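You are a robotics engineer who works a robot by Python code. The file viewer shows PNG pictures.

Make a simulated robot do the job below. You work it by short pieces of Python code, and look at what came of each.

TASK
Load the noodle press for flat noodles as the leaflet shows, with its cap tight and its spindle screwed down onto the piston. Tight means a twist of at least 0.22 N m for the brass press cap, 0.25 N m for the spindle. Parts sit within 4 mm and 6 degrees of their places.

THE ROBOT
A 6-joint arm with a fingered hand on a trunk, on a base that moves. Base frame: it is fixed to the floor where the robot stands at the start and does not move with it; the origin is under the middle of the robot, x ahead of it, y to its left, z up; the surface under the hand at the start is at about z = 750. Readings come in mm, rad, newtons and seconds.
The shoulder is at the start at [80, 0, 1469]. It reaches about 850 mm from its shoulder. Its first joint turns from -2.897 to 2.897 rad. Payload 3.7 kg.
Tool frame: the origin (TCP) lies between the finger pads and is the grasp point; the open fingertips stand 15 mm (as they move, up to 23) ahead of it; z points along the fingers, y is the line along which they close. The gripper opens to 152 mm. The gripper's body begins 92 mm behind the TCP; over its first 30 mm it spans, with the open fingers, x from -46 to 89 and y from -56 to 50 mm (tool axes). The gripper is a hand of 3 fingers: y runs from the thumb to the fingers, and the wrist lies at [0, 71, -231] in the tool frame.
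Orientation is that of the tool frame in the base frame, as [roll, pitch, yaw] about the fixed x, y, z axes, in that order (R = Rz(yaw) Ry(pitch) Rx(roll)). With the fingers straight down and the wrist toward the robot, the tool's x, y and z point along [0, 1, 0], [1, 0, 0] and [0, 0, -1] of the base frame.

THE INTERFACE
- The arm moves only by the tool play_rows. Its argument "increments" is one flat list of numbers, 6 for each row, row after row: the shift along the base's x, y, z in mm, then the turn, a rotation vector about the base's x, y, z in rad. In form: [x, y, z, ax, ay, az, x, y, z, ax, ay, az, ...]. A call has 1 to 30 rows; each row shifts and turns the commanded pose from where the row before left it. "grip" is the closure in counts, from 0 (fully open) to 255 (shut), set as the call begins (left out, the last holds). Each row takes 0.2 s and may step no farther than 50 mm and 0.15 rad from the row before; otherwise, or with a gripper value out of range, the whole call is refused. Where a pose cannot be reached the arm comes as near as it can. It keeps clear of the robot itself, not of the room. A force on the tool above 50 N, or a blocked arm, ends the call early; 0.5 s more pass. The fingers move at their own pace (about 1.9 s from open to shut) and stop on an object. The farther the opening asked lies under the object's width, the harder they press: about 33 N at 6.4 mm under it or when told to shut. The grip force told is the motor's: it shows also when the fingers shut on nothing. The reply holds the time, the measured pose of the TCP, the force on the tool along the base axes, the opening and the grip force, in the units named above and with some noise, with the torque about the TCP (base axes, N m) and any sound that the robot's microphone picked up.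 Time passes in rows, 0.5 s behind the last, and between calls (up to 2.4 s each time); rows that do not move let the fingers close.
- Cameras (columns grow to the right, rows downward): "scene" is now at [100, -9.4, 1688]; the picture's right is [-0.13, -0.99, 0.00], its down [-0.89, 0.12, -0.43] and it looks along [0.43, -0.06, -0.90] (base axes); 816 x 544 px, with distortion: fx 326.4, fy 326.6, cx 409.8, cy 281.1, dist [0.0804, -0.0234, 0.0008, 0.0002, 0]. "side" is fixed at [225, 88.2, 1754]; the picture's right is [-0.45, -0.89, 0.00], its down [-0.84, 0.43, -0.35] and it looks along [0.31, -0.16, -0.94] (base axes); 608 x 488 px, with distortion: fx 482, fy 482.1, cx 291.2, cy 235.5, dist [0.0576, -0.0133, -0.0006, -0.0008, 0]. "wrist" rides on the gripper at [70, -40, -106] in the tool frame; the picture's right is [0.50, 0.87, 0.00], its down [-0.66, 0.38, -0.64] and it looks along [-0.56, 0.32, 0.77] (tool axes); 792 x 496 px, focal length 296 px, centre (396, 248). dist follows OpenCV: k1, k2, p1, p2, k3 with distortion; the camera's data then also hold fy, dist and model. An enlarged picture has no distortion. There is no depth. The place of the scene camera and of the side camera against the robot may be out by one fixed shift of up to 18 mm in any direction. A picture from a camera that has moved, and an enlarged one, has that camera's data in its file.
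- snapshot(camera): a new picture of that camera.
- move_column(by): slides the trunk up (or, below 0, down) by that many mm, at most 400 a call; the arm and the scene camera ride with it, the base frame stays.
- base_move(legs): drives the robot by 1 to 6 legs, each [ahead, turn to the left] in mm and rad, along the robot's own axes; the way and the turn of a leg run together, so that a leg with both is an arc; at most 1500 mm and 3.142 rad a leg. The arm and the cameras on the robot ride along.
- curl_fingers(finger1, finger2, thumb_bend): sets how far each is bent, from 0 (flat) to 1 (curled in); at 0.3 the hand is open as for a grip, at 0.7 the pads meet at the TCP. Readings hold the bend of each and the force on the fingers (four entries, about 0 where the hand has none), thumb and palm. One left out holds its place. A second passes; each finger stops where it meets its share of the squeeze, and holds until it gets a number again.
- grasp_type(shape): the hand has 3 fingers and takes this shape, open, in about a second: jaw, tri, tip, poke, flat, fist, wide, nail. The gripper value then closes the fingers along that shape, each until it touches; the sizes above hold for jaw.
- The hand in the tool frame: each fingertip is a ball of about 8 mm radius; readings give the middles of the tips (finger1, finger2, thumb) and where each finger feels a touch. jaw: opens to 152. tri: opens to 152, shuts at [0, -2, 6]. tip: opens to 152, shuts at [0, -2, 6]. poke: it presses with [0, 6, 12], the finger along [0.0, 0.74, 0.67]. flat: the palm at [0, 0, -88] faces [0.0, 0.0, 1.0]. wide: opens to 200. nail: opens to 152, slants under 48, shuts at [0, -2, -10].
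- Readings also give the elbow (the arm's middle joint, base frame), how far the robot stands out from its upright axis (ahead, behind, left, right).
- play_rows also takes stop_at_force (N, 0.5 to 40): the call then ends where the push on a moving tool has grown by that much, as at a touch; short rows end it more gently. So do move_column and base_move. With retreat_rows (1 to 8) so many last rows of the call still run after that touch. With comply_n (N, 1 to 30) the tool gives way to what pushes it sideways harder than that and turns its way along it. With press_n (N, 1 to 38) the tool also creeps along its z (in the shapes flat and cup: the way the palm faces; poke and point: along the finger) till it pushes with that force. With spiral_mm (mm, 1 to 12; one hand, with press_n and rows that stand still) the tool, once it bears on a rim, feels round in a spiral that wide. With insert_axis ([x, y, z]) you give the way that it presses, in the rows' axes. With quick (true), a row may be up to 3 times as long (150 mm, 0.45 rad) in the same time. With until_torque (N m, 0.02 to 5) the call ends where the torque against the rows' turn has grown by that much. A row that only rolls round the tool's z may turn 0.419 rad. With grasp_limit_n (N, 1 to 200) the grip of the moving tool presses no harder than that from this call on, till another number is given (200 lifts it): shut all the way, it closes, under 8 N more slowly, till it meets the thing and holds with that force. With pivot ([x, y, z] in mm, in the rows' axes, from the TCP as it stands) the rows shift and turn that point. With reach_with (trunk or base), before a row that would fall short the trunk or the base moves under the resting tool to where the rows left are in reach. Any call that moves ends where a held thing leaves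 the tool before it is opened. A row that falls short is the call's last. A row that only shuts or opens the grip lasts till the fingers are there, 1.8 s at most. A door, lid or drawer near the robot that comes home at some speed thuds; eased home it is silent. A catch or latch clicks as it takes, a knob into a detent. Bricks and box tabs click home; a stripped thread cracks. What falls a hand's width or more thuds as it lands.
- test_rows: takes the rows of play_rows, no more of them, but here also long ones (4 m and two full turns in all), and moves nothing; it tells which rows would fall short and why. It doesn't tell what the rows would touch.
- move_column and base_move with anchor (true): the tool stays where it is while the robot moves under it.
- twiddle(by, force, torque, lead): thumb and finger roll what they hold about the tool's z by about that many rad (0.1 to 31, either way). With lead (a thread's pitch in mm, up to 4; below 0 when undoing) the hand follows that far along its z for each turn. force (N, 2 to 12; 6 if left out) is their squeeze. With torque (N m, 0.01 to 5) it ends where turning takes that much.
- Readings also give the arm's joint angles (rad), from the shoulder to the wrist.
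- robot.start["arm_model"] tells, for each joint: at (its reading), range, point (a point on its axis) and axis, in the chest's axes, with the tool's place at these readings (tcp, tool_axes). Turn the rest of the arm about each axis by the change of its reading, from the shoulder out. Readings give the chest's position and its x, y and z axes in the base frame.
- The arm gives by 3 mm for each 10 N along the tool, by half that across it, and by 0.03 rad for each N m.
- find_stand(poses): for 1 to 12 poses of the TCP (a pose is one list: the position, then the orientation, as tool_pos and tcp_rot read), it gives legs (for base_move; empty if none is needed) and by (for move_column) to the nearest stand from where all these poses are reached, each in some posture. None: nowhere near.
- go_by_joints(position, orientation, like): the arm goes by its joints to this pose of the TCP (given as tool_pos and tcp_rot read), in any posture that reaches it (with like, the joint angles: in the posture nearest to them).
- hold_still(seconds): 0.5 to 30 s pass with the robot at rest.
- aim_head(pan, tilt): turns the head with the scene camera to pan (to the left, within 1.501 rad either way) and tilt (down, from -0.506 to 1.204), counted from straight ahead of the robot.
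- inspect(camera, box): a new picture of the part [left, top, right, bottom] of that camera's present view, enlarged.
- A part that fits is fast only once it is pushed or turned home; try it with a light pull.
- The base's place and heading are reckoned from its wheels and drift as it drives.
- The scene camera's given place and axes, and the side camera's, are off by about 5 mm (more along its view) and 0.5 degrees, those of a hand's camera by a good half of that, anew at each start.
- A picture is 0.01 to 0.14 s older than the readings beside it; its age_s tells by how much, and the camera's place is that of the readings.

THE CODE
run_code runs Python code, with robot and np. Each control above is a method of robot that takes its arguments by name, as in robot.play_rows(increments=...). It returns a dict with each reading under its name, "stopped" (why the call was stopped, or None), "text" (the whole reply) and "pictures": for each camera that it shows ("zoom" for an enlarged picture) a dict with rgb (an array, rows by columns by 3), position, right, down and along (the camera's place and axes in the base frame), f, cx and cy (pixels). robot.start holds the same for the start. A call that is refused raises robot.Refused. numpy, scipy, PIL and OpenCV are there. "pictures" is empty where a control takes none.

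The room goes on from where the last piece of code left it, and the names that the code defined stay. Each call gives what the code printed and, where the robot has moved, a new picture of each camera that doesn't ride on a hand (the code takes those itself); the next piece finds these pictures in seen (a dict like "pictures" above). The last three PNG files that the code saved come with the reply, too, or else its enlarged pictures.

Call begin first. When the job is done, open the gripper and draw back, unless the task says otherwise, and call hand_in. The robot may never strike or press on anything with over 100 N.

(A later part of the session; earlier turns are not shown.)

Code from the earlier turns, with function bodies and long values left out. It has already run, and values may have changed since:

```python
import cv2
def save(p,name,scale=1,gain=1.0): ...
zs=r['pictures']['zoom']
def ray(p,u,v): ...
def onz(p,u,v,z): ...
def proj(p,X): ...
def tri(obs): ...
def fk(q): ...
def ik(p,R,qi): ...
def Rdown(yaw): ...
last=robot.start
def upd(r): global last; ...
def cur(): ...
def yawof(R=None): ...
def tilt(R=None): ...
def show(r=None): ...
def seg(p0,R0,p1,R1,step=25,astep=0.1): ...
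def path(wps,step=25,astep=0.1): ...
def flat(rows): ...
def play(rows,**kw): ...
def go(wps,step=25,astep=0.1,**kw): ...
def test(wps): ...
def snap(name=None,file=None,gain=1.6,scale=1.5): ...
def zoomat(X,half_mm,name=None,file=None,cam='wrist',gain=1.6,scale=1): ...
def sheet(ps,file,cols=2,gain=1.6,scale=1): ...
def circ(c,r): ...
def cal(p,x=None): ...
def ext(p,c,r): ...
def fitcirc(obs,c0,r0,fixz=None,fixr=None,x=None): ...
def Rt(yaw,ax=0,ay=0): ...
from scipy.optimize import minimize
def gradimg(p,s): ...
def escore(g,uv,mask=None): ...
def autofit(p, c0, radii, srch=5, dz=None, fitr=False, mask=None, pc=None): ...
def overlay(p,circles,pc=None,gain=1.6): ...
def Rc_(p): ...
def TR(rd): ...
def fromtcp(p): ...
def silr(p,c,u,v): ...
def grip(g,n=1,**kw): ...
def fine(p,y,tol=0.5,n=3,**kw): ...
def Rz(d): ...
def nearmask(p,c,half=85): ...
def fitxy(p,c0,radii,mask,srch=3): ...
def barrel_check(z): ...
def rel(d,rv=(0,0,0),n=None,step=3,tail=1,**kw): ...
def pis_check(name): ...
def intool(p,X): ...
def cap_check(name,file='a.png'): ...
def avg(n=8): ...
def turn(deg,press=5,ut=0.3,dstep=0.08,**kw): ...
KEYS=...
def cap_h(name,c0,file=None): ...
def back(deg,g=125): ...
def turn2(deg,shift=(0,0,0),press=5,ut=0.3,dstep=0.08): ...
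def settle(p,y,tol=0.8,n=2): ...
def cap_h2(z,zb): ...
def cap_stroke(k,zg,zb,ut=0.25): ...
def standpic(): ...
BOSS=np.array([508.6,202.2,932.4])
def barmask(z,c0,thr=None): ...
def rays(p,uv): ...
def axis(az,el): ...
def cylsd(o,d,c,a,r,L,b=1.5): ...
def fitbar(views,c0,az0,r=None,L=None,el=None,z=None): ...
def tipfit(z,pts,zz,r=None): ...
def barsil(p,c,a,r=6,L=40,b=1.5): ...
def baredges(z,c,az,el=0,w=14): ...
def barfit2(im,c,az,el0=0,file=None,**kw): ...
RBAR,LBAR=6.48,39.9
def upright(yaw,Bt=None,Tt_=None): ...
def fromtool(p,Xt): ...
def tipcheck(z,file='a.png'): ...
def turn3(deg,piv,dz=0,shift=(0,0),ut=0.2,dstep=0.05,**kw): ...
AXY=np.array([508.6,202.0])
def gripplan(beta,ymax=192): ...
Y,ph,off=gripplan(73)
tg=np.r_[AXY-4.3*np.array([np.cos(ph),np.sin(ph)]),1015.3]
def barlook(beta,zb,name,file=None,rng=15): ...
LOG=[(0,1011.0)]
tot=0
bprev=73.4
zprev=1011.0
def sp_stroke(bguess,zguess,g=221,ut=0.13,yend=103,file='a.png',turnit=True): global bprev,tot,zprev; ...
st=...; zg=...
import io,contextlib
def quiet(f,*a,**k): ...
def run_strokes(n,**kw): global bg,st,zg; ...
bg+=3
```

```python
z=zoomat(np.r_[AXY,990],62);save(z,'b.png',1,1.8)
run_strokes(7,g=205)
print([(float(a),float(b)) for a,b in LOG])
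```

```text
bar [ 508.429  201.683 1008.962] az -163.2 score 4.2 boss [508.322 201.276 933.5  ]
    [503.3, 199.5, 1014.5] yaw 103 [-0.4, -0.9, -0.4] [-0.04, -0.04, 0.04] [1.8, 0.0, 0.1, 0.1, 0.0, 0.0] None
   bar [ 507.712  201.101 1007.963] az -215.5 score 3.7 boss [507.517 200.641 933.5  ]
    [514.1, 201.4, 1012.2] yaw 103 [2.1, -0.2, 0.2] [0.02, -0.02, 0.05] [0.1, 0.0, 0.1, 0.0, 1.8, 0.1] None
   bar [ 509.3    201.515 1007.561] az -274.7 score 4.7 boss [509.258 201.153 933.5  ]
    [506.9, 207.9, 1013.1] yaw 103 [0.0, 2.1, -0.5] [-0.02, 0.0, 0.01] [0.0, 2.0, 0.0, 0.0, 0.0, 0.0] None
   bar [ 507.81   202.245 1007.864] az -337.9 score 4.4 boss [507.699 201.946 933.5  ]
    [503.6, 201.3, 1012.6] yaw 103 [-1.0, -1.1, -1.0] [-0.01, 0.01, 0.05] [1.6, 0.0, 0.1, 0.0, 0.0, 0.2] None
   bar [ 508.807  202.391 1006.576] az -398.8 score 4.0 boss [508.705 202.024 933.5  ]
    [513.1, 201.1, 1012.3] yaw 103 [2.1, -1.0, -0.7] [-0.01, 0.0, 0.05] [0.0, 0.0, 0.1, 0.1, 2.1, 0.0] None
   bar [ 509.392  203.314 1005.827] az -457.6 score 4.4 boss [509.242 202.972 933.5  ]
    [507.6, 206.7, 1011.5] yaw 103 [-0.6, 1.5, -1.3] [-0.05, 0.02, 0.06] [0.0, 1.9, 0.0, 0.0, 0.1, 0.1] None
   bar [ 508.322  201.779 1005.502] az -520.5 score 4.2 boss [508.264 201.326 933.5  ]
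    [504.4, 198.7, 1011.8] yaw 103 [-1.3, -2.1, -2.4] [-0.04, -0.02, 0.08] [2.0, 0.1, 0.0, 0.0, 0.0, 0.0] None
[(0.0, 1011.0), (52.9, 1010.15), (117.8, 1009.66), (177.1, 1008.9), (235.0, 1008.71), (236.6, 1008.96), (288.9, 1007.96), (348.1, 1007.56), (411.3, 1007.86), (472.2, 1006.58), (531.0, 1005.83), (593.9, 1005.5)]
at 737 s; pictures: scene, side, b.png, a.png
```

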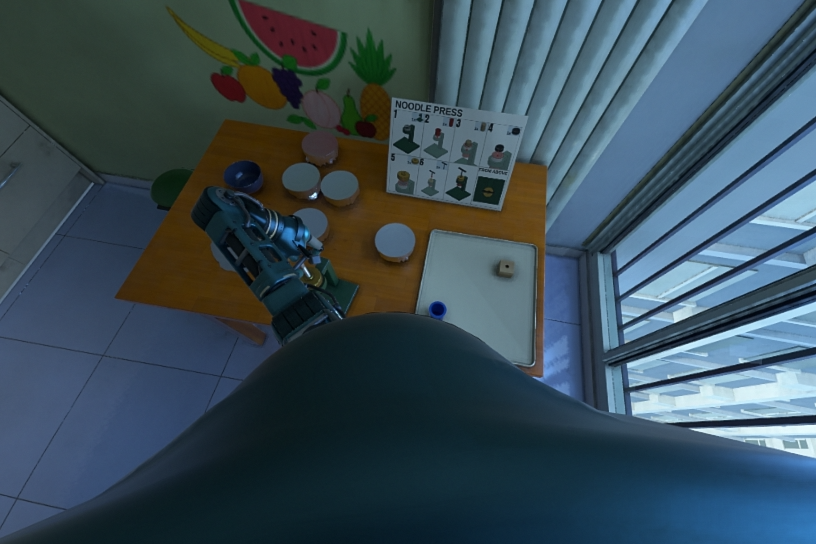

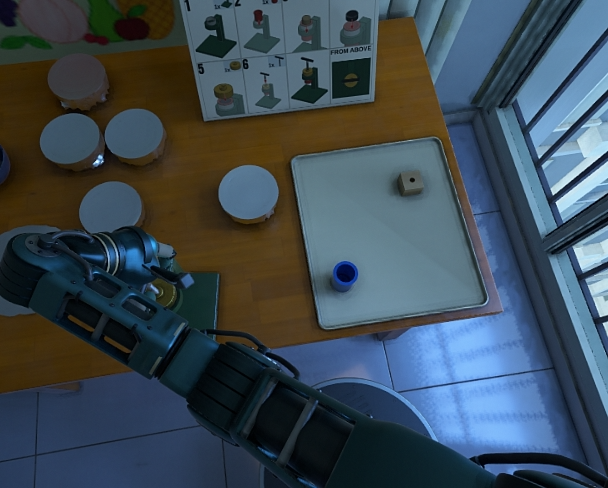

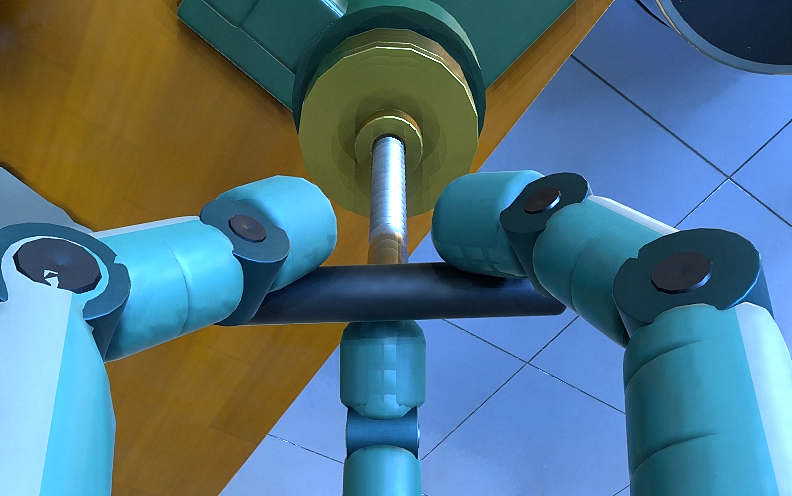

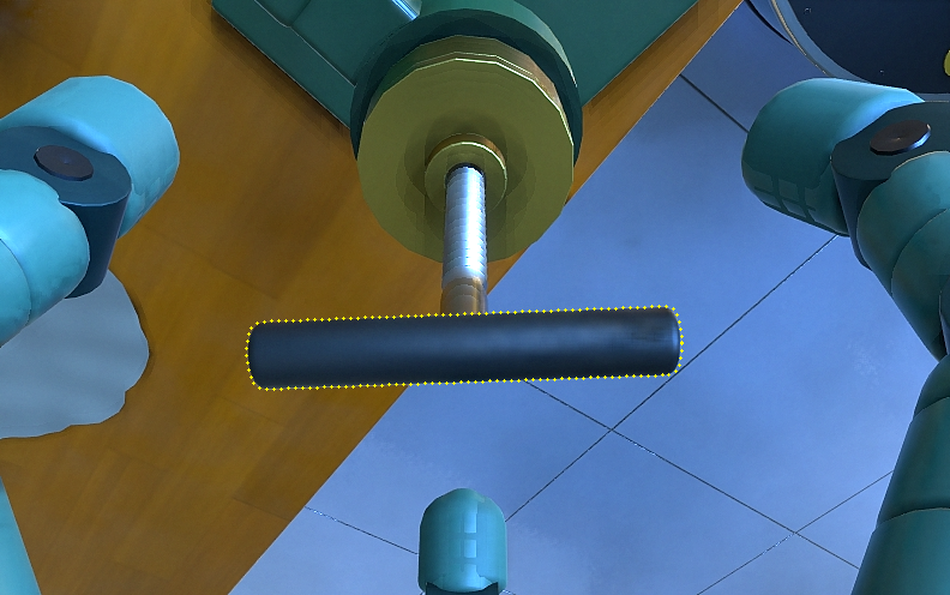

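```python
bg+=3
run_strokes(9,g=205,ut=0.11)
```

```text
bar [ 509.961  202.875 1005.295] az -579.5 score 3.9 boss [509.753 202.516 933.5  ]
    [512.1, 201.2, 1009.0] yaw 103 [1.5, -1.1, 0.0] [-0.02, -0.01, 0.06] [0.0, 0.0, 0.0, 0.0, 1.5, 0.0] None
   bar [ 508.562  201.512 1003.438] az -637.9 score 4.2 boss [508.562 201.314 933.5  ]
    [506.7, 207.3, 1007.3] yaw 103 [-1.3, 2.3, -0.5] [0.02, 0.0, 0.03] [0.0, 2.0, 0.1, 0.0, 0.1, 0.1] None
   bar [ 509.479  202.155 1004.144] az -698.5 score 4.2 boss [509.446 201.808 933.5  ]
    [505.2, 197.8, 1008.0] yaw 103 [-2.2, -1.2, -0.5] [0.02, -0.04, 0.03] [2.0, 0.0, 0.0, 0.0, 0.0, 0.0] None
   bar [ 508.926  201.413 1003.769] az -757.3 score 3.9 boss [508.705 201.051 933.5  ]
    [513.7, 200.1, 1008.2] yaw 103 [0.8, -1.0, 0.9] [0.01, 0.03, 0.07] [0.0, 0.0, 0.0, 0.1, 1.9, 0.1] None
   bar [ 508.742  202.383 1002.743] az -815.1 score 4.5 boss [508.551 202.096 933.5  ]
    [505.7, 207.4, 1007.2] yaw 103 [0.4, 2.1, -0.4] [-0.03, 0.0, -0.03] [0.1, 1.3, 0.0, 0.1, 0.0, 0.0] None
   bar [ 507.767  201.701 1001.824] az -877.6 score 4.3 boss [507.686 201.265 933.5  ]
    [505.1, 196.6, 1005.9] yaw 103 [-2.8, -1.0, -0.8] [-0.01, 0.01, 0.08] [2.3, 0.1, 0.0, 0.1, 0.0, 0.1] None
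   bar [ 509.111  200.213 1001.211] az -936.3 score 3.7 boss [508.959 199.895 933.5  ]
    [512.5, 200.7, 1004.8] yaw 104 [1.4, -1.2, -0.4] [-0.01, 0.0, 0.04] [0.1, 0.0, 0.1, 0.0, 2.1, 0.0] None
   bar [ 508.756  201.927 1000.424] az -996.1 score 4.5 boss [508.82  201.514 933.5  ]
    [509.3, 206.9, 1003.1] yaw 103 [-0.9, 2.6, -0.3] [-0.02, 0.05, 0.05] [0.0, 1.7, 0.1, 0.0, 0.0, 0.1] None
   bar [ 508.032  202.835 1000.652] az -1060.7 score 4.3 boss [508.023 202.536 933.5  ]
    [504.4, 197.5, 1005.8] yaw 103 [-1.1, -1.7, -0.6] [0.02, -0.01, 0.08] [1.9, 0.1, 0.1, 0.0, 0.0, 0.0] None
at 869 s; pictures: scene, side, a.png
```

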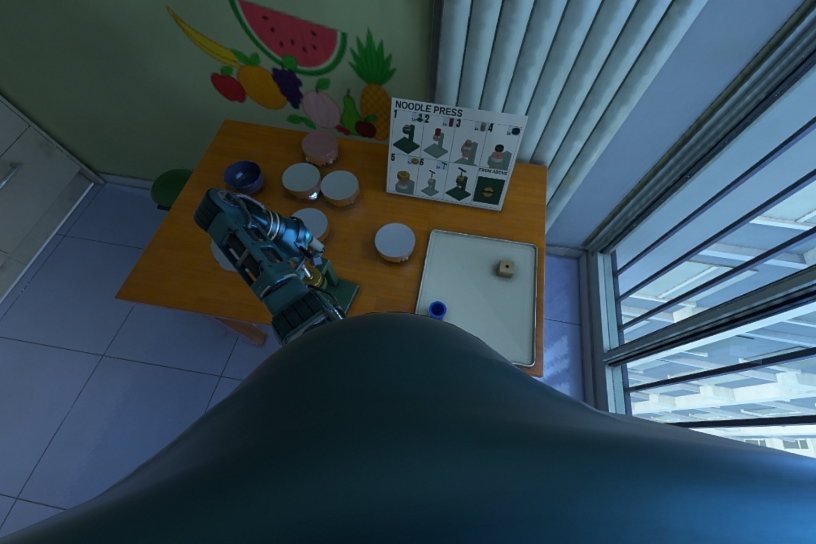

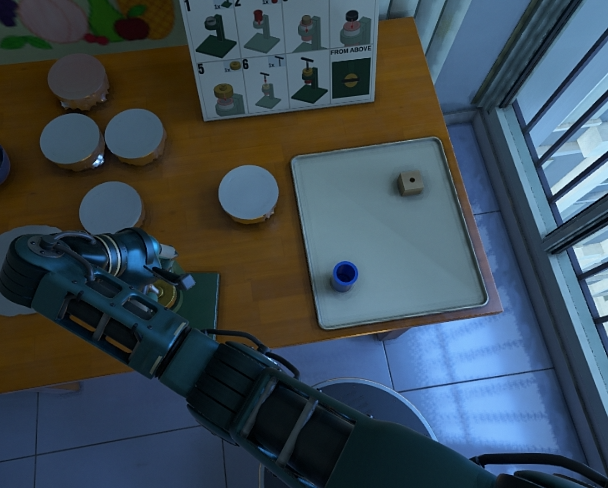

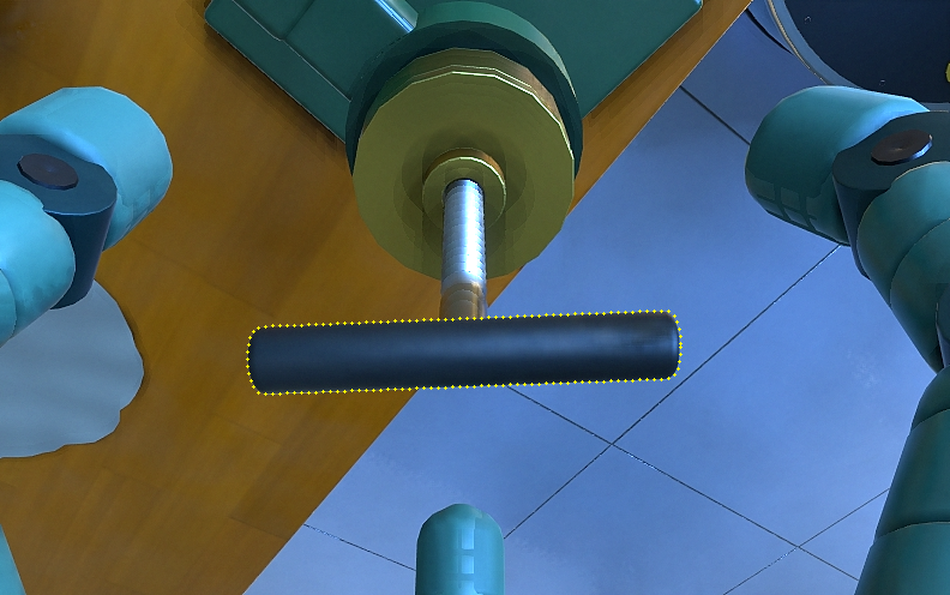

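```python
run_strokes(8,g=205,ut=0.10)
```

```text
bar [509.011 202.013 999.506] az -1114.3 score 3.8 boss [508.821 201.613 933.5  ]
    [513.0, 201.2, 1004.3] yaw 103 [2.2, -1.2, -0.8] [0.01, 0.0, 0.06] [0.0, 0.1, 0.0, 0.0, 1.7, 0.1] None
   bar [509.803 201.269 998.793] az -1180.4 score 4.4 boss [509.685 200.947 933.5  ]
    [509.0, 204.4, 1003.5] yaw 103 [-2.4, 1.7, 0.0] [-0.01, 0.03, 0.04] [0.0, 2.0, 0.1, 0.0, 0.0, 0.0] None
   bar [509.026 202.066 998.96 ] az -1242.7 score 4.3 boss [508.94  201.744 933.5  ]
    [504.2, 194.8, 1004.1] yaw 115 [0.3, -2.4, -0.5] [-0.07, 0.01, 0.1] [4.5, 1.4, 0.0, 0.0, 0.0, 0.0] stopped in row 9: the torque grew by the amount asked; the commanded pose is now the measured one
   bar [509.026 202.066 998.96 ] az -1242.7 score 4.3 boss [508.94  201.744 933.5  ]
t 903.9 pos [509.7, 197.4, 1005.8] yaw 167.1 tilt [-0.15  0.27] F [0.1, 0.2, -0.1] T [-0.04, 0.02, 0.01] w 108.4 ff 0.0 stop None q [-0.531, 0.389, 0.0, 1.55, -0.459, -1.41, -2.433] chest 1476.6
   grip 28.3 [0.15, -0.1, 0.23] [0.1, 0.0, 0.0, 0.0, 0.1, 0.0] [[20.4, 10.8, 5.7], [-19.7, 10.7, 5.3], [-1.0, -23.1, 6.1]]
t 910.6 pos [507.0, 195.8, 1005.5] yaw 135.0 tilt [0.22 0.27] F [-0.1, -4.9, -0.4] T [-0.06, -0.02, 0.12] w 29.7 ff 0.1 stop None q [-0.578, 0.482, 0.0, 1.395, -0.682, -1.67, -1.92] chest 1476.8
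      [4.5, 0.1, 0.1, 0.0, 0.0, 0.0]
t 913.5 pos [504.2, 194.8, 1004.1] yaw 114.8 tilt [-0.09 -0.08] F [0.3, -2.4, -0.5] T [-0.07, 0.01, 0.1] w 30.1 ff 0.0 stop stopped in row 9: the torque grew by the amount asked; the commanded pose is now the measured one q [-0.579, 0.557, 0.0, 1.258, -0.726, -1.854, -1.623] chest 1477.5
    ['stopped in row 9: the torque grew by the amount asked; the commanded pose is now the measured one']
      [4.5, 1.4, 0.0, 0.0, 0.0, 0.0]
at 913 s; pictures: scene, side, a.png
```

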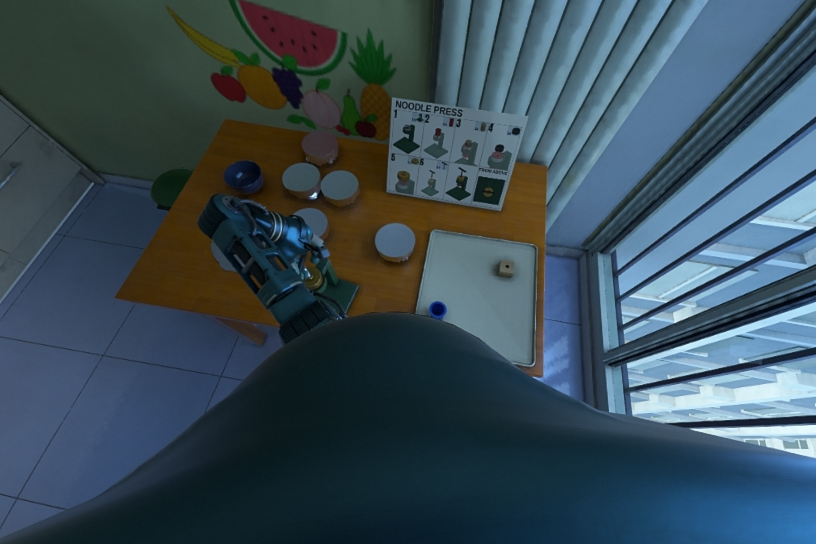

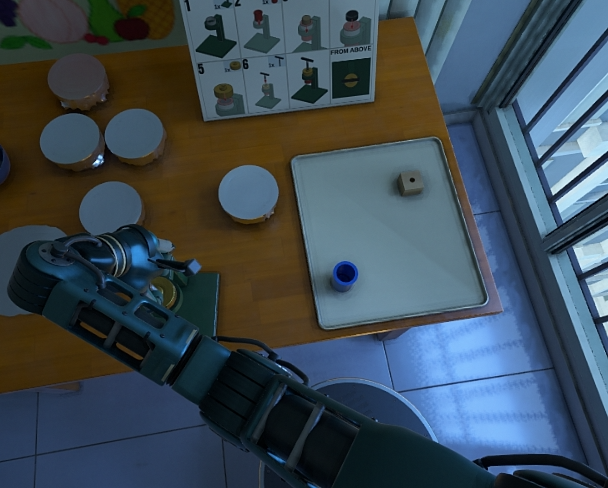

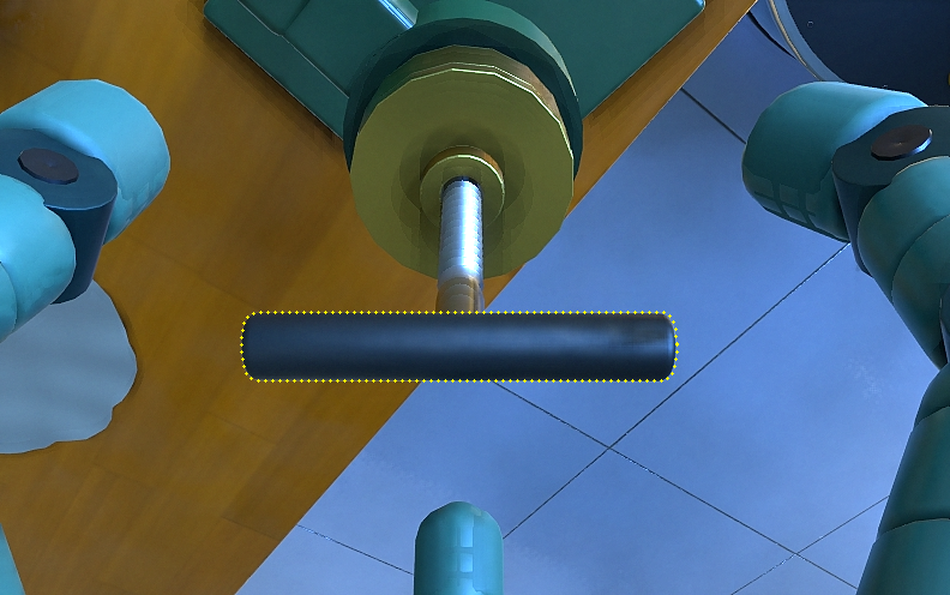

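```python
Y2,ph=sp_stroke(bg,zg,g=216,turnit=False)
r=grip(228,3,grasp_limit_n=30);print(r['width'],r['finger_force'],r['finger forces'],r['fingertips']);F,T,P=avg(2)
z=zoomat(np.r_[AXY,985],62);save(z,'b.png',1.2,1.8)
```

```text
bar [508.333 201.713 998.417] az -1275.0 score 4.0 boss [508.267 201.331 933.5  ]
t 920.3 pos [509.1, 203.9, 1002.4] yaw -165.0 tilt [-0.21  0.  ] F [0.1, -0.2, 0.2] T [-0.02, 0.01, 0.03] w 106.5 ff 0.0 stop None q [-0.476, 0.356, 0.0, 1.599, -0.143, -1.274, -2.932] chest 1476.1
   grip 24.0 [0.19, 0.99, 0.0] [5.5, 4.4, 0.0, 0.0, 4.0, 0.0] [[14.8, 7.9, 3.4], [-13.7, 7.8, 3.3], [0.1, -17.1, 5.1]]
23.5 29.8 [29.6, 20.2, 0.1, 0.0, 18.2, 0.0] [[15.5, 9.1, 4.3], [-6.8, 4.1, -0.8], [0.6, -9.5, 1.3]]
avg F [1.8   6.905 0.03 ] T [-0.02   0.025  0.02 ] P [ 511.5  209.3 1002.7]
at 925 s; pictures: scene, side, a.png, b.png
```

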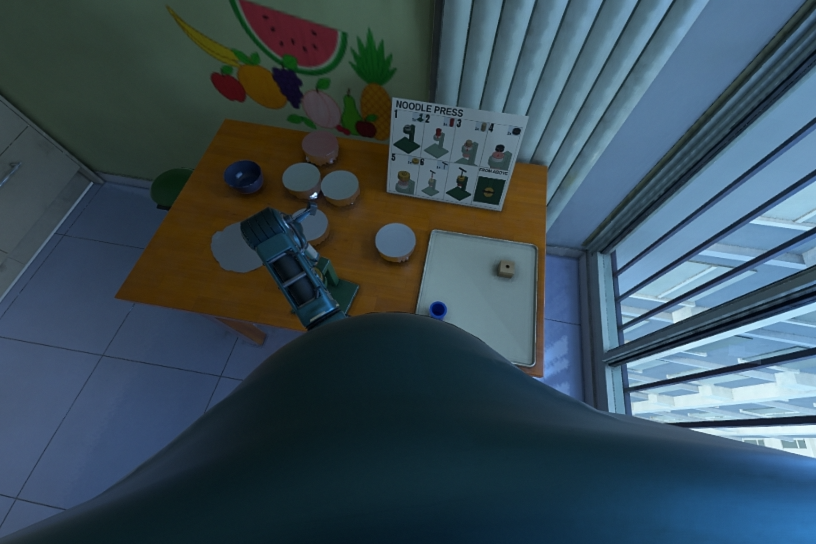

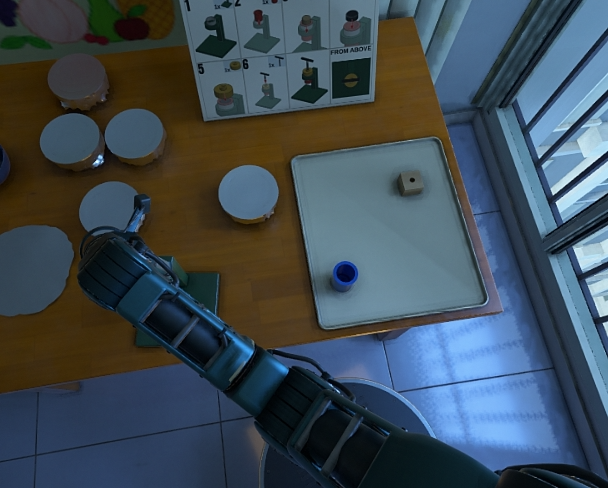

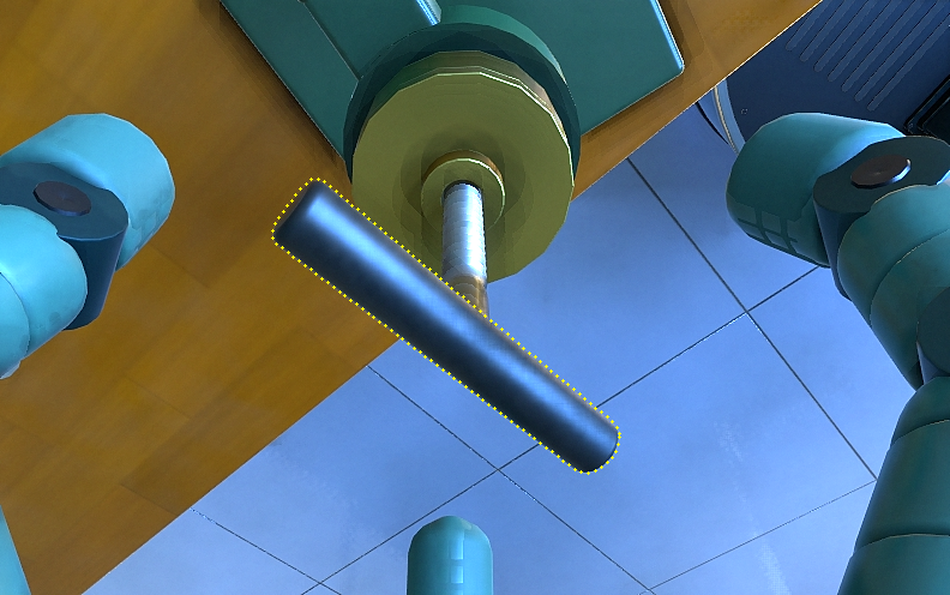

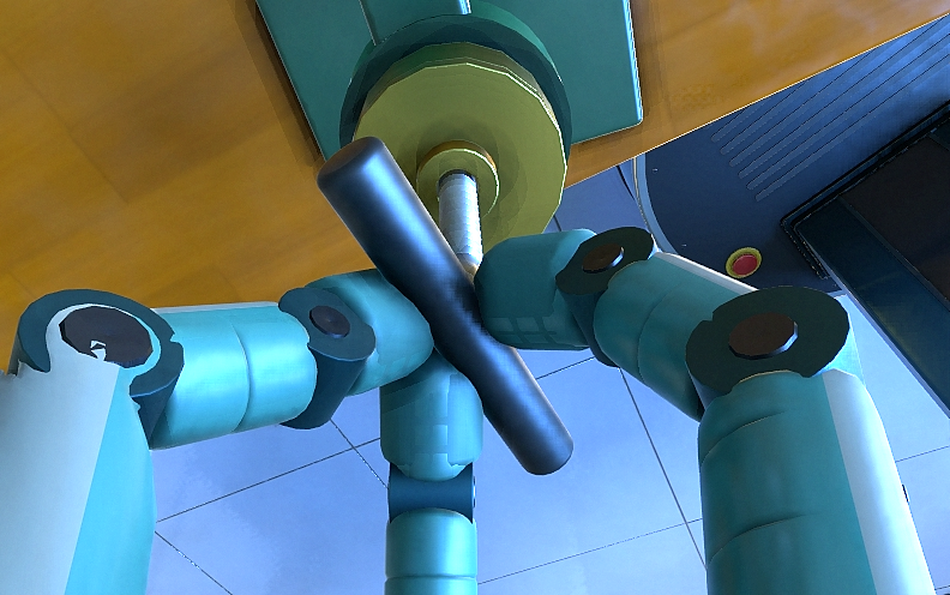

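```python
grip(160,2);show();F,T,P=avg(1)
settle(np.r_[AXY,1003.8],195,tol=0.7,n=3)
c,beta=barlook(165,998.4,'bl','a.png')
r=robot.inspect(camera='side',box=[120,245,235,355]); sheet([zs,r['pictures']['zoom']],'b.png',gain=2)
```

```text
t 927.0 pos [509.8, 207.8, 1002.0] yaw -165.0 tilt [-0.21  0.  ] F [-0.2, 0.0, -0.2] T [-0.02, -0.01, 0.01] w 57.9 ff 0.2 stop None q [-0.482, 0.358, 0.0, 1.592, -0.147, -1.271, -2.925] chest 1476.7
avg F [ 0.22 -0.26 -0.28] T [-0.02  0.04  0.01] P [ 509.8  208.1 1002. ]
t 931.0 pos [510.6, 202.2, 1003.6] yaw -165.1 tilt [0.2  0.05] F [0.1, 0.3, -1.2] T [0.01, -0.01, -0.02] w 57.8 ff 0.0 stop None q [-0.471, 0.351, 0.0, 1.604, -0.143, -1.267, -2.937] chest 1476.7
   bar [509.434 203.015 998.721] az 164.9 score 4.4 boss [509.419 202.718 933.5  ]
at 931 s; pictures: scene, side, a.png, b.png
```

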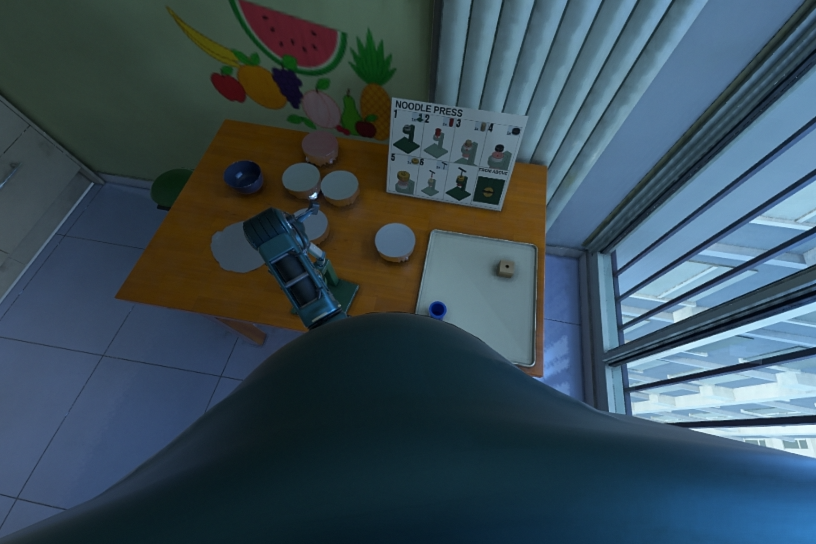

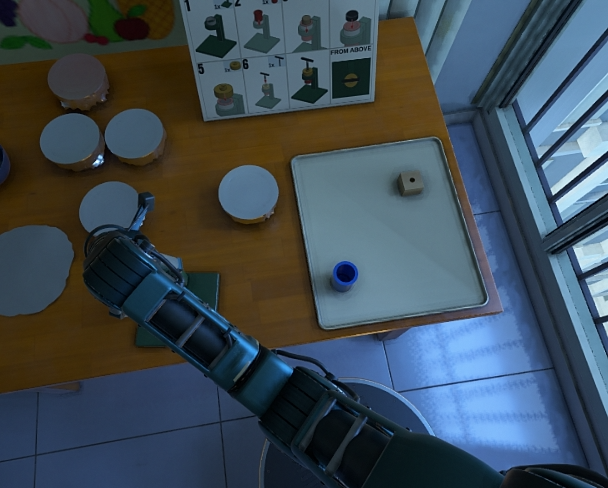

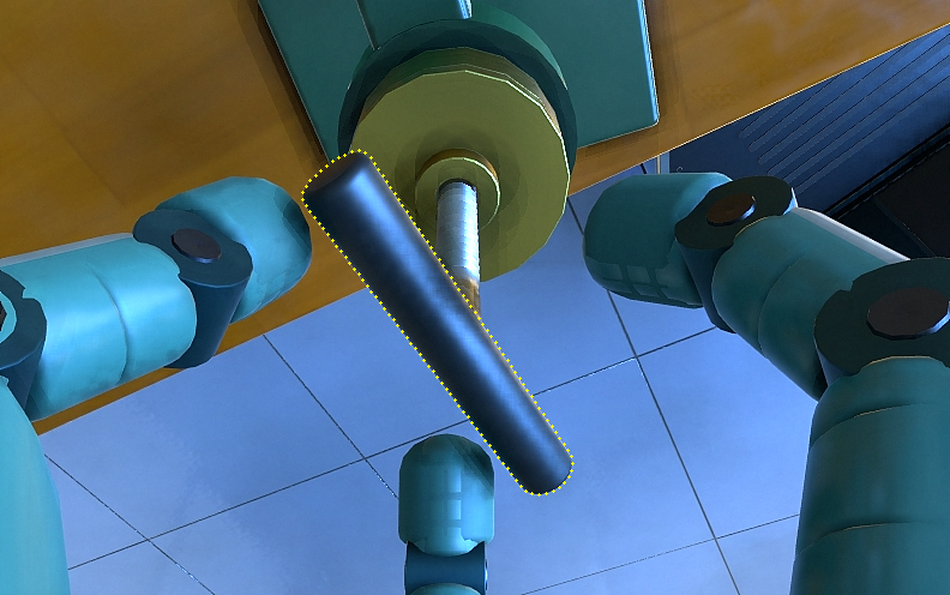

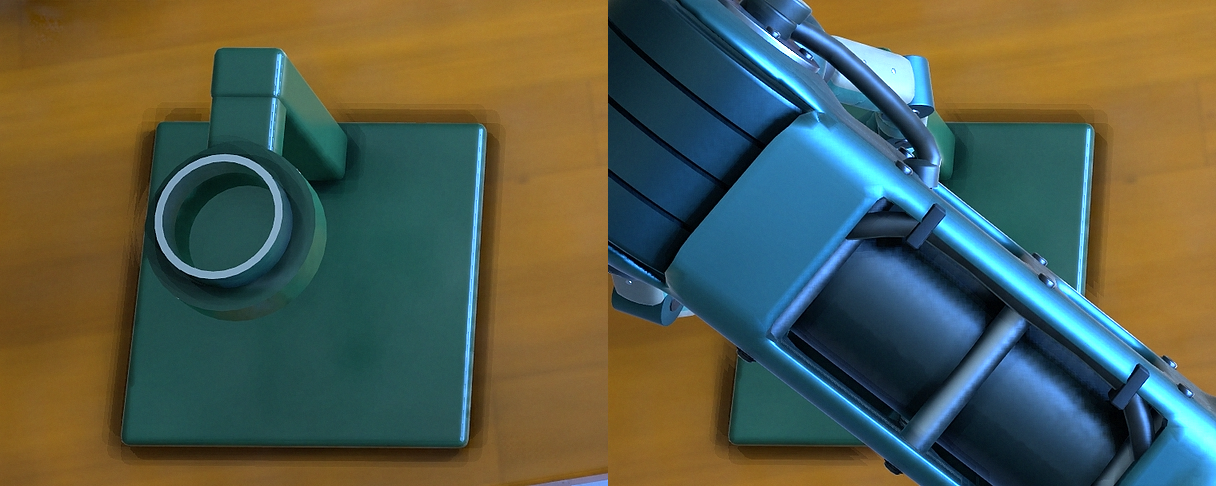

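```python
grip(160,1,grasp_limit_n=20)
def curl(**k):
    r=upd(robot.curl_fingers(**k));print(k,r['bend'],r['finger forces'],r['fingertips'],r.get('touch'),r['ft_force'],r['ft_torque'],r['stopped']);return r
curl(finger1=0.64,finger2=0.58,thumb_bend=0.58)
curl(finger2=0.595,thumb_bend=0.59)
curl(finger1=0.67)
F,T,P=avg(2)
z=zoomat(np.r_[AXY,985],62);save(z,'a.png',1.2,1.8)
```

```text
{'finger1': 0.64, 'finger2': 0.58, 'thumb_bend': 0.58} [0.64, 0.57, 0.57] [0.0, 0.0, 0.0, 0.0, 0.0, 0.1] [[17.8, 9.9, 6.6], [-28.2, 16.4, 5.6], [0.0, -32.5, 6.0]] None [-0.6, -0.3, 0.3] [-0.01, 0.01, 0.01] None
{'finger2': 0.595, 'thumb_bend': 0.59} [0.64, 0.59, 0.59] [0.0, 0.1, 0.1, 0.0, 0.0, 0.0] [[16.9, 9.5, 5.6], [-25.6, 14.8, 6.0], [0.0, -28.7, 5.6]] None [-0.8, -0.7, 0.6] [-0.03, 0.02, -0.02] None
{'finger1': 0.67} [0.67, 0.59, 0.59] [1.1, 0.0, 0.0, 0.1, 0.0, 0.0] [[12.3, 6.6, 5.0], [-25.6, 14.8, 6.0], [0.0, -28.7, 5.6]] [[5.4, 4.2, 4.2], None, None] [-0.1, -1.4, -0.4] [-0.02, 0.01, 0.01] None
avg F [-0.26 -0.96  0.36] T [ 0.01  -0.03   0.005] P [ 511.1   202.75 1003.9 ]
at 935 s; pictures: scene, side, a.png
```

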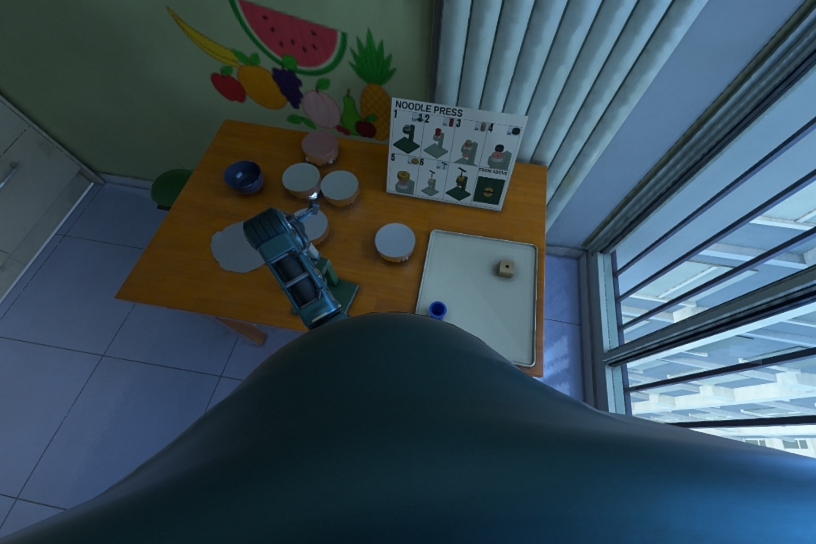

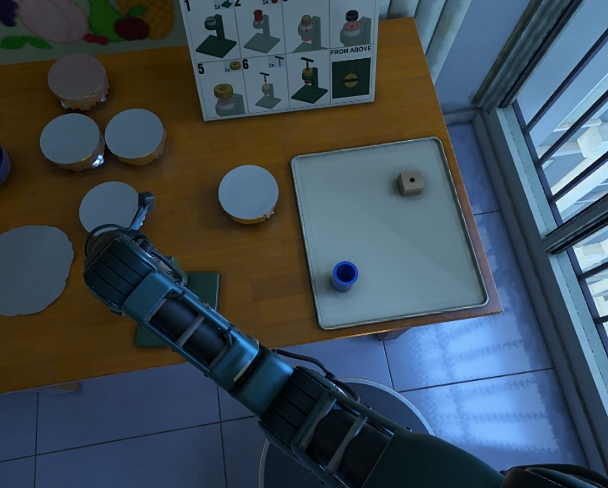

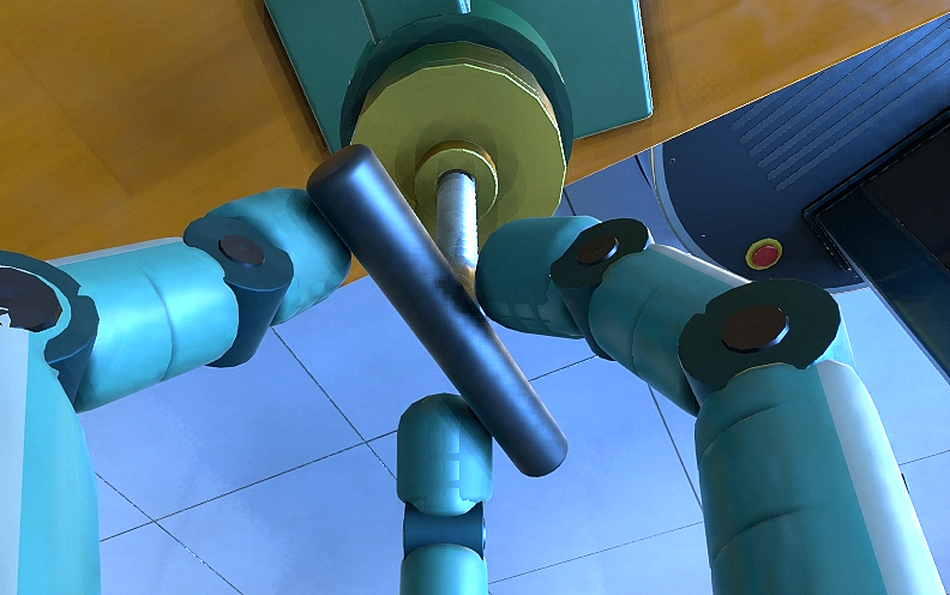

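```python
curl(finger2=0.612,thumb_bend=0.607)
curl(finger1=0.69)
F,T,P=avg(2)
def nullstep(deg,F):
    sh=np.clip(0.35*F[:2],-1.2,1.2) if np.hypot(*F[:2])>1 else np.zeros(2)
    dz=float(np.clip(0.25*(F[2]-2),-0.7,0.7))
    n=max(1,int(np.ceil(abs(deg)/1.5)))
    r=upd(robot.play_rows(increments=flat([[sh[0]/n,sh[1]/n,dz/n,0,0,np.radians(deg)/n]]*n)))
    Fs=[];Ts=[]
    for i in range(3):
        q=upd(robot.hold_still(seconds=0.5));Fs.append(q['mean force']);Ts.append(q['ft_torque'])
    F,T=np.mean(Fs,0),np.mean(Ts,0)
    ex=[l for l in r['text'].split('\n') if l.split(':')[0] not in KEYS]
    print('yaw %.1f'%yawof(),last['tool_pos'],'F',F.round(1),'T',T.round(3),'Tz first %.2f'%r['ft_torque'][2],last['finger forces'],last['bend'],ex)
    return F,T,r['stopped']
for k in range(8):
    F,T,s_=nullstep(-3,F)
    if s_ or T[2]>0.3 or np.hypot(*F[:2])>6: break
z=zoomat(np.r_[AXY,985],62);save(z,'a.png',1.2,1.8)
```

```text
{'finger2': 0.612, 'thumb_bend': 0.607} [0.67, 0.61, 0.6] [1.1, 0.6, 0.0, 0.0, 0.2, 0.0] [[11.7, 6.8, 6.9], [-22.0, 13.0, 6.3], [0.1, -27.8, 5.6]] [[6.3, 3.9, 5.9], [-15.9, 17.3, 4.8], None] [-0.6, 0.4, -0.2] [-0.02, -0.02, 0.03] None
{'finger1': 0.69} [0.68, 0.61, 0.6] [7.0, 3.0, 0.1, 0.0, 1.9, 0.1] [[10.4, 5.7, 8.0], [-22.3, 12.3, 6.9], [0.1, -27.8, 5.6]] [[4.7, 2.7, 7.2], [-17.0, 16.6, 6.3], [6.0, -23.7, 5.3]] [-0.9, -2.5, 0.5] [-0.06, 0.03, 0.0] None
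avg F [-1.015 -2.37   0.51 ] T [-0.045 -0.01  -0.05 ] P [ 510.3  201.2 1003.9]
yaw -167.5 [509.8, 200.8, 1002.8] F [ 0.2 -0.   0.4] T [ 0.01  -0.047  0.12 ] Tz first 0.05 [6.4, 0.5, 0.0, 0.0, 5.5, 0.1] [0.68, 0.61, 0.6] []
yaw -170.5 [509.6, 201.1, 1002.8] F [-0.5  0.3  0.6] T [0.    0.007 0.2  ] Tz first 0.16 [6.2, 0.0, 0.0, 0.0, 6.9, 0.0] [0.68, 0.61, 0.6] []
yaw -173.5 [510.7, 202.0, 1002.2] F [0.1 0.4 0.9] T [-0.007 -0.017  0.207] Tz first 0.20 [6.7, 0.1, 0.0, 0.0, 7.2, 0.0] [0.67, 0.61, 0.6] []
yaw -176.2 [510.7, 202.5, 1002.2] F [ 1.2  2.4 -0.1] T [ 0.017 -0.073  0.203] Tz first 0.17 [6.4, 0.0, 0.0, 0.0, 8.1, 0.0] [0.67, 0.61, 0.61] []
yaw -179.4 [511.6, 204.1, 1001.6] F [-0.6  1.1  0.2] T [-0.003 -0.027  0.247] Tz first 0.25 [7.7, 0.0, 0.0, 0.1, 7.7, 0.0] [0.67, 0.61, 0.59] []
yaw 177.4 [511.7, 204.4, 1001.5] F [ 0.1  0.2 -0. ] T [-0.013 -0.02   0.267] Tz first 0.23 [8.1, 0.0, 0.1, 0.0, 8.2, 0.0] [0.67, 0.61, 0.59] []
yaw 174.8 [511.7, 204.4, 1001.0] F [ 0.1 -0.1  2.5] T [-0.043 -0.037  0.26 ] Tz first 0.27 [8.4, 0.0, 0.1, 0.0, 8.4, 0.0] [0.67, 0.61, 0.59] []
yaw 171.6 [511.8, 204.3, 1001.2] F [0.5 0.6 0.8] T [-0.027 -0.037  0.263] Tz first 0.26 [8.5, 0.1, 0.0, 0.0, 8.7, 0.0] [0.67, 0.61, 0.59] []
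at 956 s; pictures: scene, side, a.png
```

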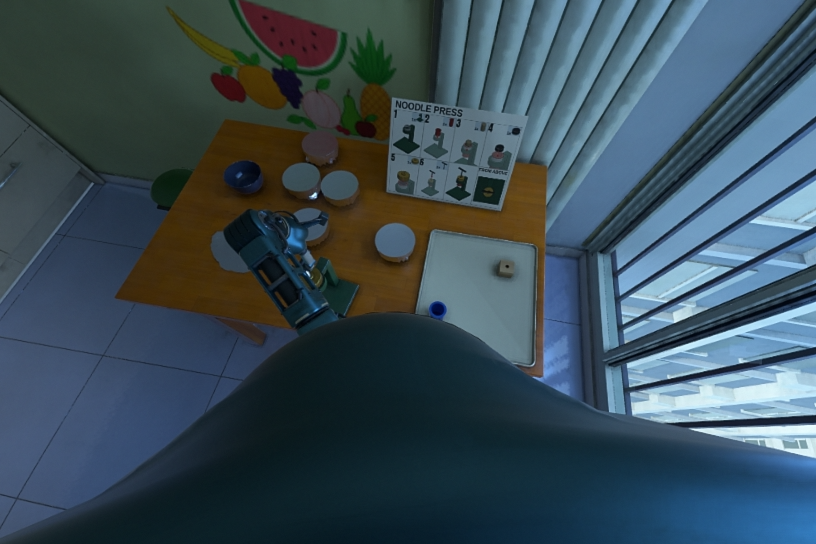

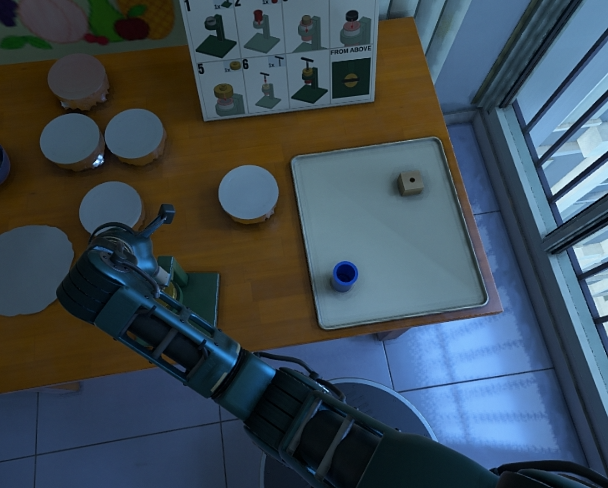

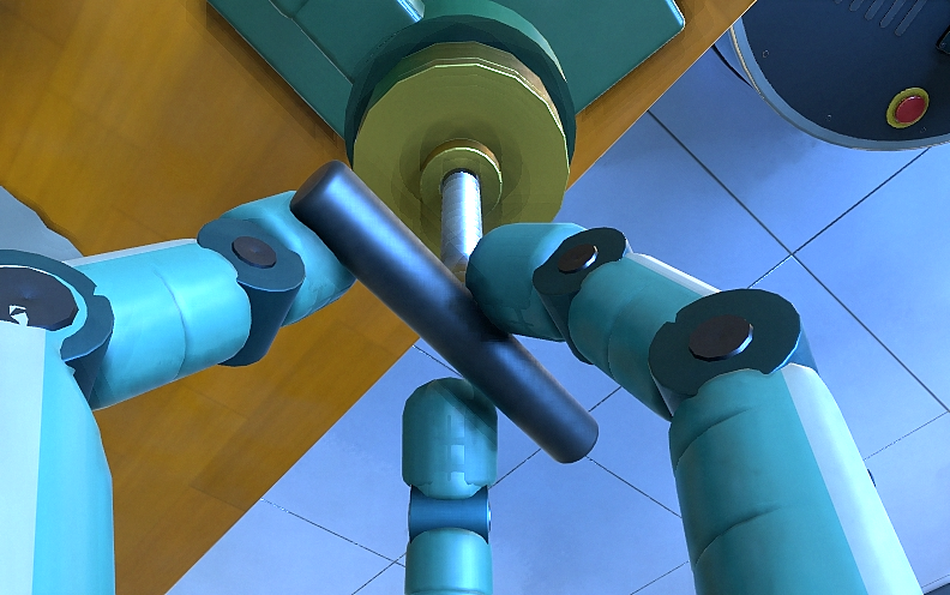

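```python
c,beta=barlook(152,998.3,'bl',None)
for k in range(10):
    F,T,s_=nullstep(-3,F)
    if s_ or T[2]>0.345 or np.hypot(*F[:2])>6: break
c,beta=barlook(beta-2.5*(k+1),998.1,'bl','a.png')
r=robot.inspect(camera='side',box=[120,245,235,355]); sheet([zs,r['pictures']['zoom']],'b.png',gain=2)
```

```text
bar [508.494 202.095 997.959] az 151.5 score 3.6 boss [508.498 201.711 933.5  ]
yaw 168.8 [511.2, 202.8, 1000.5] F [0.5 1.  2.5] T [-0.047 -0.027  0.327] Tz first 0.30 [8.2, 0.0, 0.0, 0.0, 9.5, 0.0] [0.67, 0.61, 0.59] []
yaw 165.7 [512.5, 203.6, 1001.2] F [2.6 1.  1.2] T [-0.047 -0.083  0.327] Tz first 0.17 [7.8, 0.0, 0.0, 0.1, 9.5, 0.0] [0.67, 0.61, 0.61] []
yaw 162.5 [512.7, 203.8, 1000.3] F [2.6 1.3 1.4] T [-0.067 -0.053  0.32 ] Tz first 0.32 [8.1, 0.0, 0.0, 0.0, 10.1, 0.1] [0.66, 0.61, 0.61] []
yaw 159.5 [513.1, 204.0, 1000.0] F [1.5 0.9 3.2] T [-0.06  -0.053  0.353] Tz first 0.37 [9.1, 0.1, 0.1, 0.0, 10.4, 0.0] [0.66, 0.61, 0.61] []
   bar [508.088 201.128 998.117] az 143.1 score 3.5 boss [507.91  200.698 933.5  ]
at 965 s; pictures: scene, side, a.png, b.png
```

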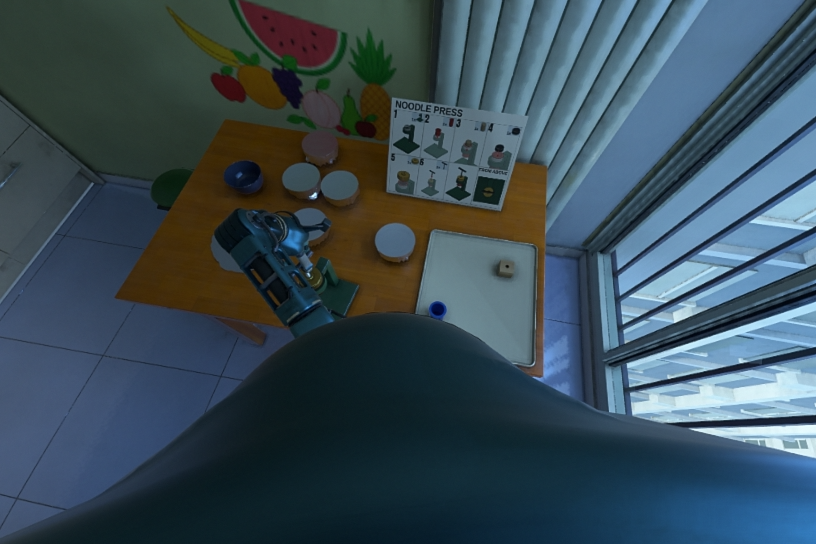

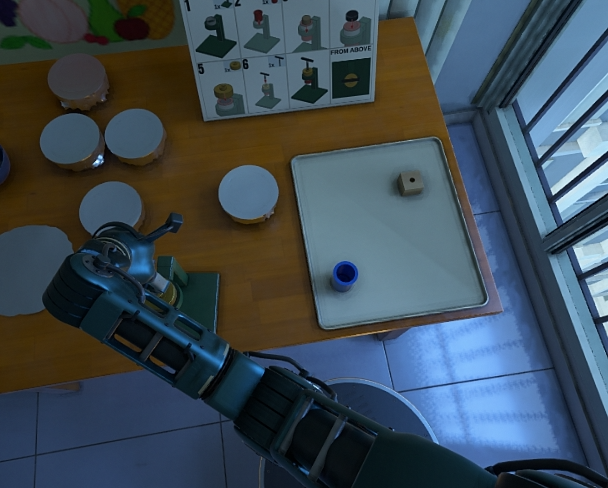

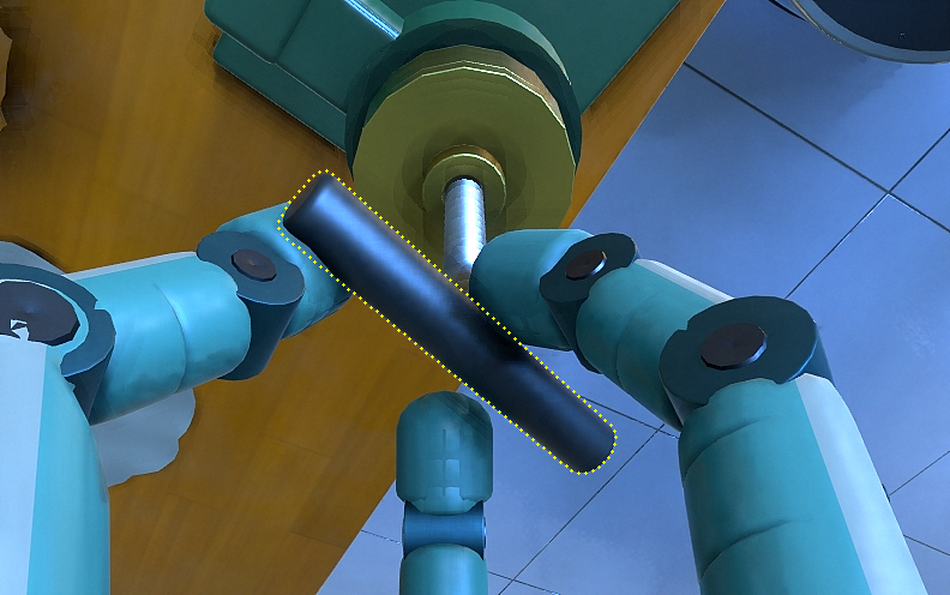

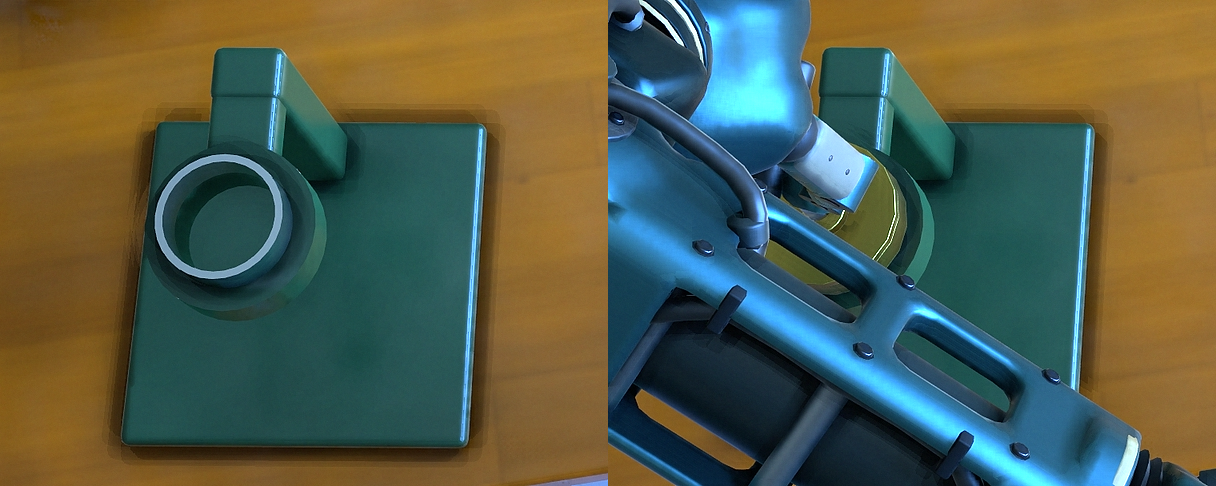

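```python
F,T,s_=nullstep(-2.5,F)
F,T,P=avg(8);print('about the spindle axis',T[2]+np.cross(np.r_[P[:2]-AXY,0]/1000,F)[2])
c,b_before=barlook(beta-1.5,998.1,'bl',None)
rel([0,0,0],[0,0,np.radians(7)],n=5);F,T,P=avg(1)
grip(70,3);show()
rel([0,0,1]);upd(robot.hold_still(seconds=3))
c,b_after=barlook(b_before,998.1,'bl','a.png')
```

```text
yaw 157.2 [513.4, 204.5, 1000.9] F [0.4 0.4 2.7] T [-0.07  0.01  0.35] Tz first 0.39 [9.8, 0.0, 0.1, 0.1, 10.2, 0.1] [0.66, 0.61, 0.61] []
avg F [0.448 0.415 2.924] T [-0.066 -0.018  0.344] P [ 513.4  204.5 1000.9]
about the spindle axis 0.34462325
   bar [507.592 202.516 997.639] az 142.2 score 3.5 boss [507.394 202.176 933.5  ]
t 973.3 pos [510.7, 203.1, 1000.2] yaw 163.5 tilt [-0.49 -0.51] F [-3.4, -2.7, -0.1] T [-0.05, 0.05, 0.12] w 21.6 ff 6.5 stop None q [-0.553, 0.417, 0.0, 1.484, -0.51, -1.422, -2.354] chest 1477.2
avg F [-3.42 -3.15  0.63] T [-0.04  0.03  0.11] P [510.7 203.1 999.9]
t 975.9 pos [513.8, 204.5, 1001.0] yaw 163.5 tilt [-0.19 -0.3 ] F [-0.3, 0.1, 0.0] T [0.03, -0.04, -0.01] w 110.6 ff 0.2 stop None q [-0.553, 0.421, 0.0, 1.478, -0.511, -1.417, -2.347] chest 1477.5
t 976.4 pos [513.6, 204.6, 1001.4] yaw 163.5 tilt [-0.19 -0.3 ] F [0.0, -0.4, -0.5] T [0.01, -0.01, -0.01] w 110.6 ff 0.1 stop None q [-0.553, 0.421, 0.0, 1.482, -0.511, -1.421, -2.347] chest 1477.5
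   bar [508.901 202.011 997.13 ] az 143.0 score 3.6 boss [508.714 201.586 933.5  ]
at 979 s; pictures: scene, side, a.png
```

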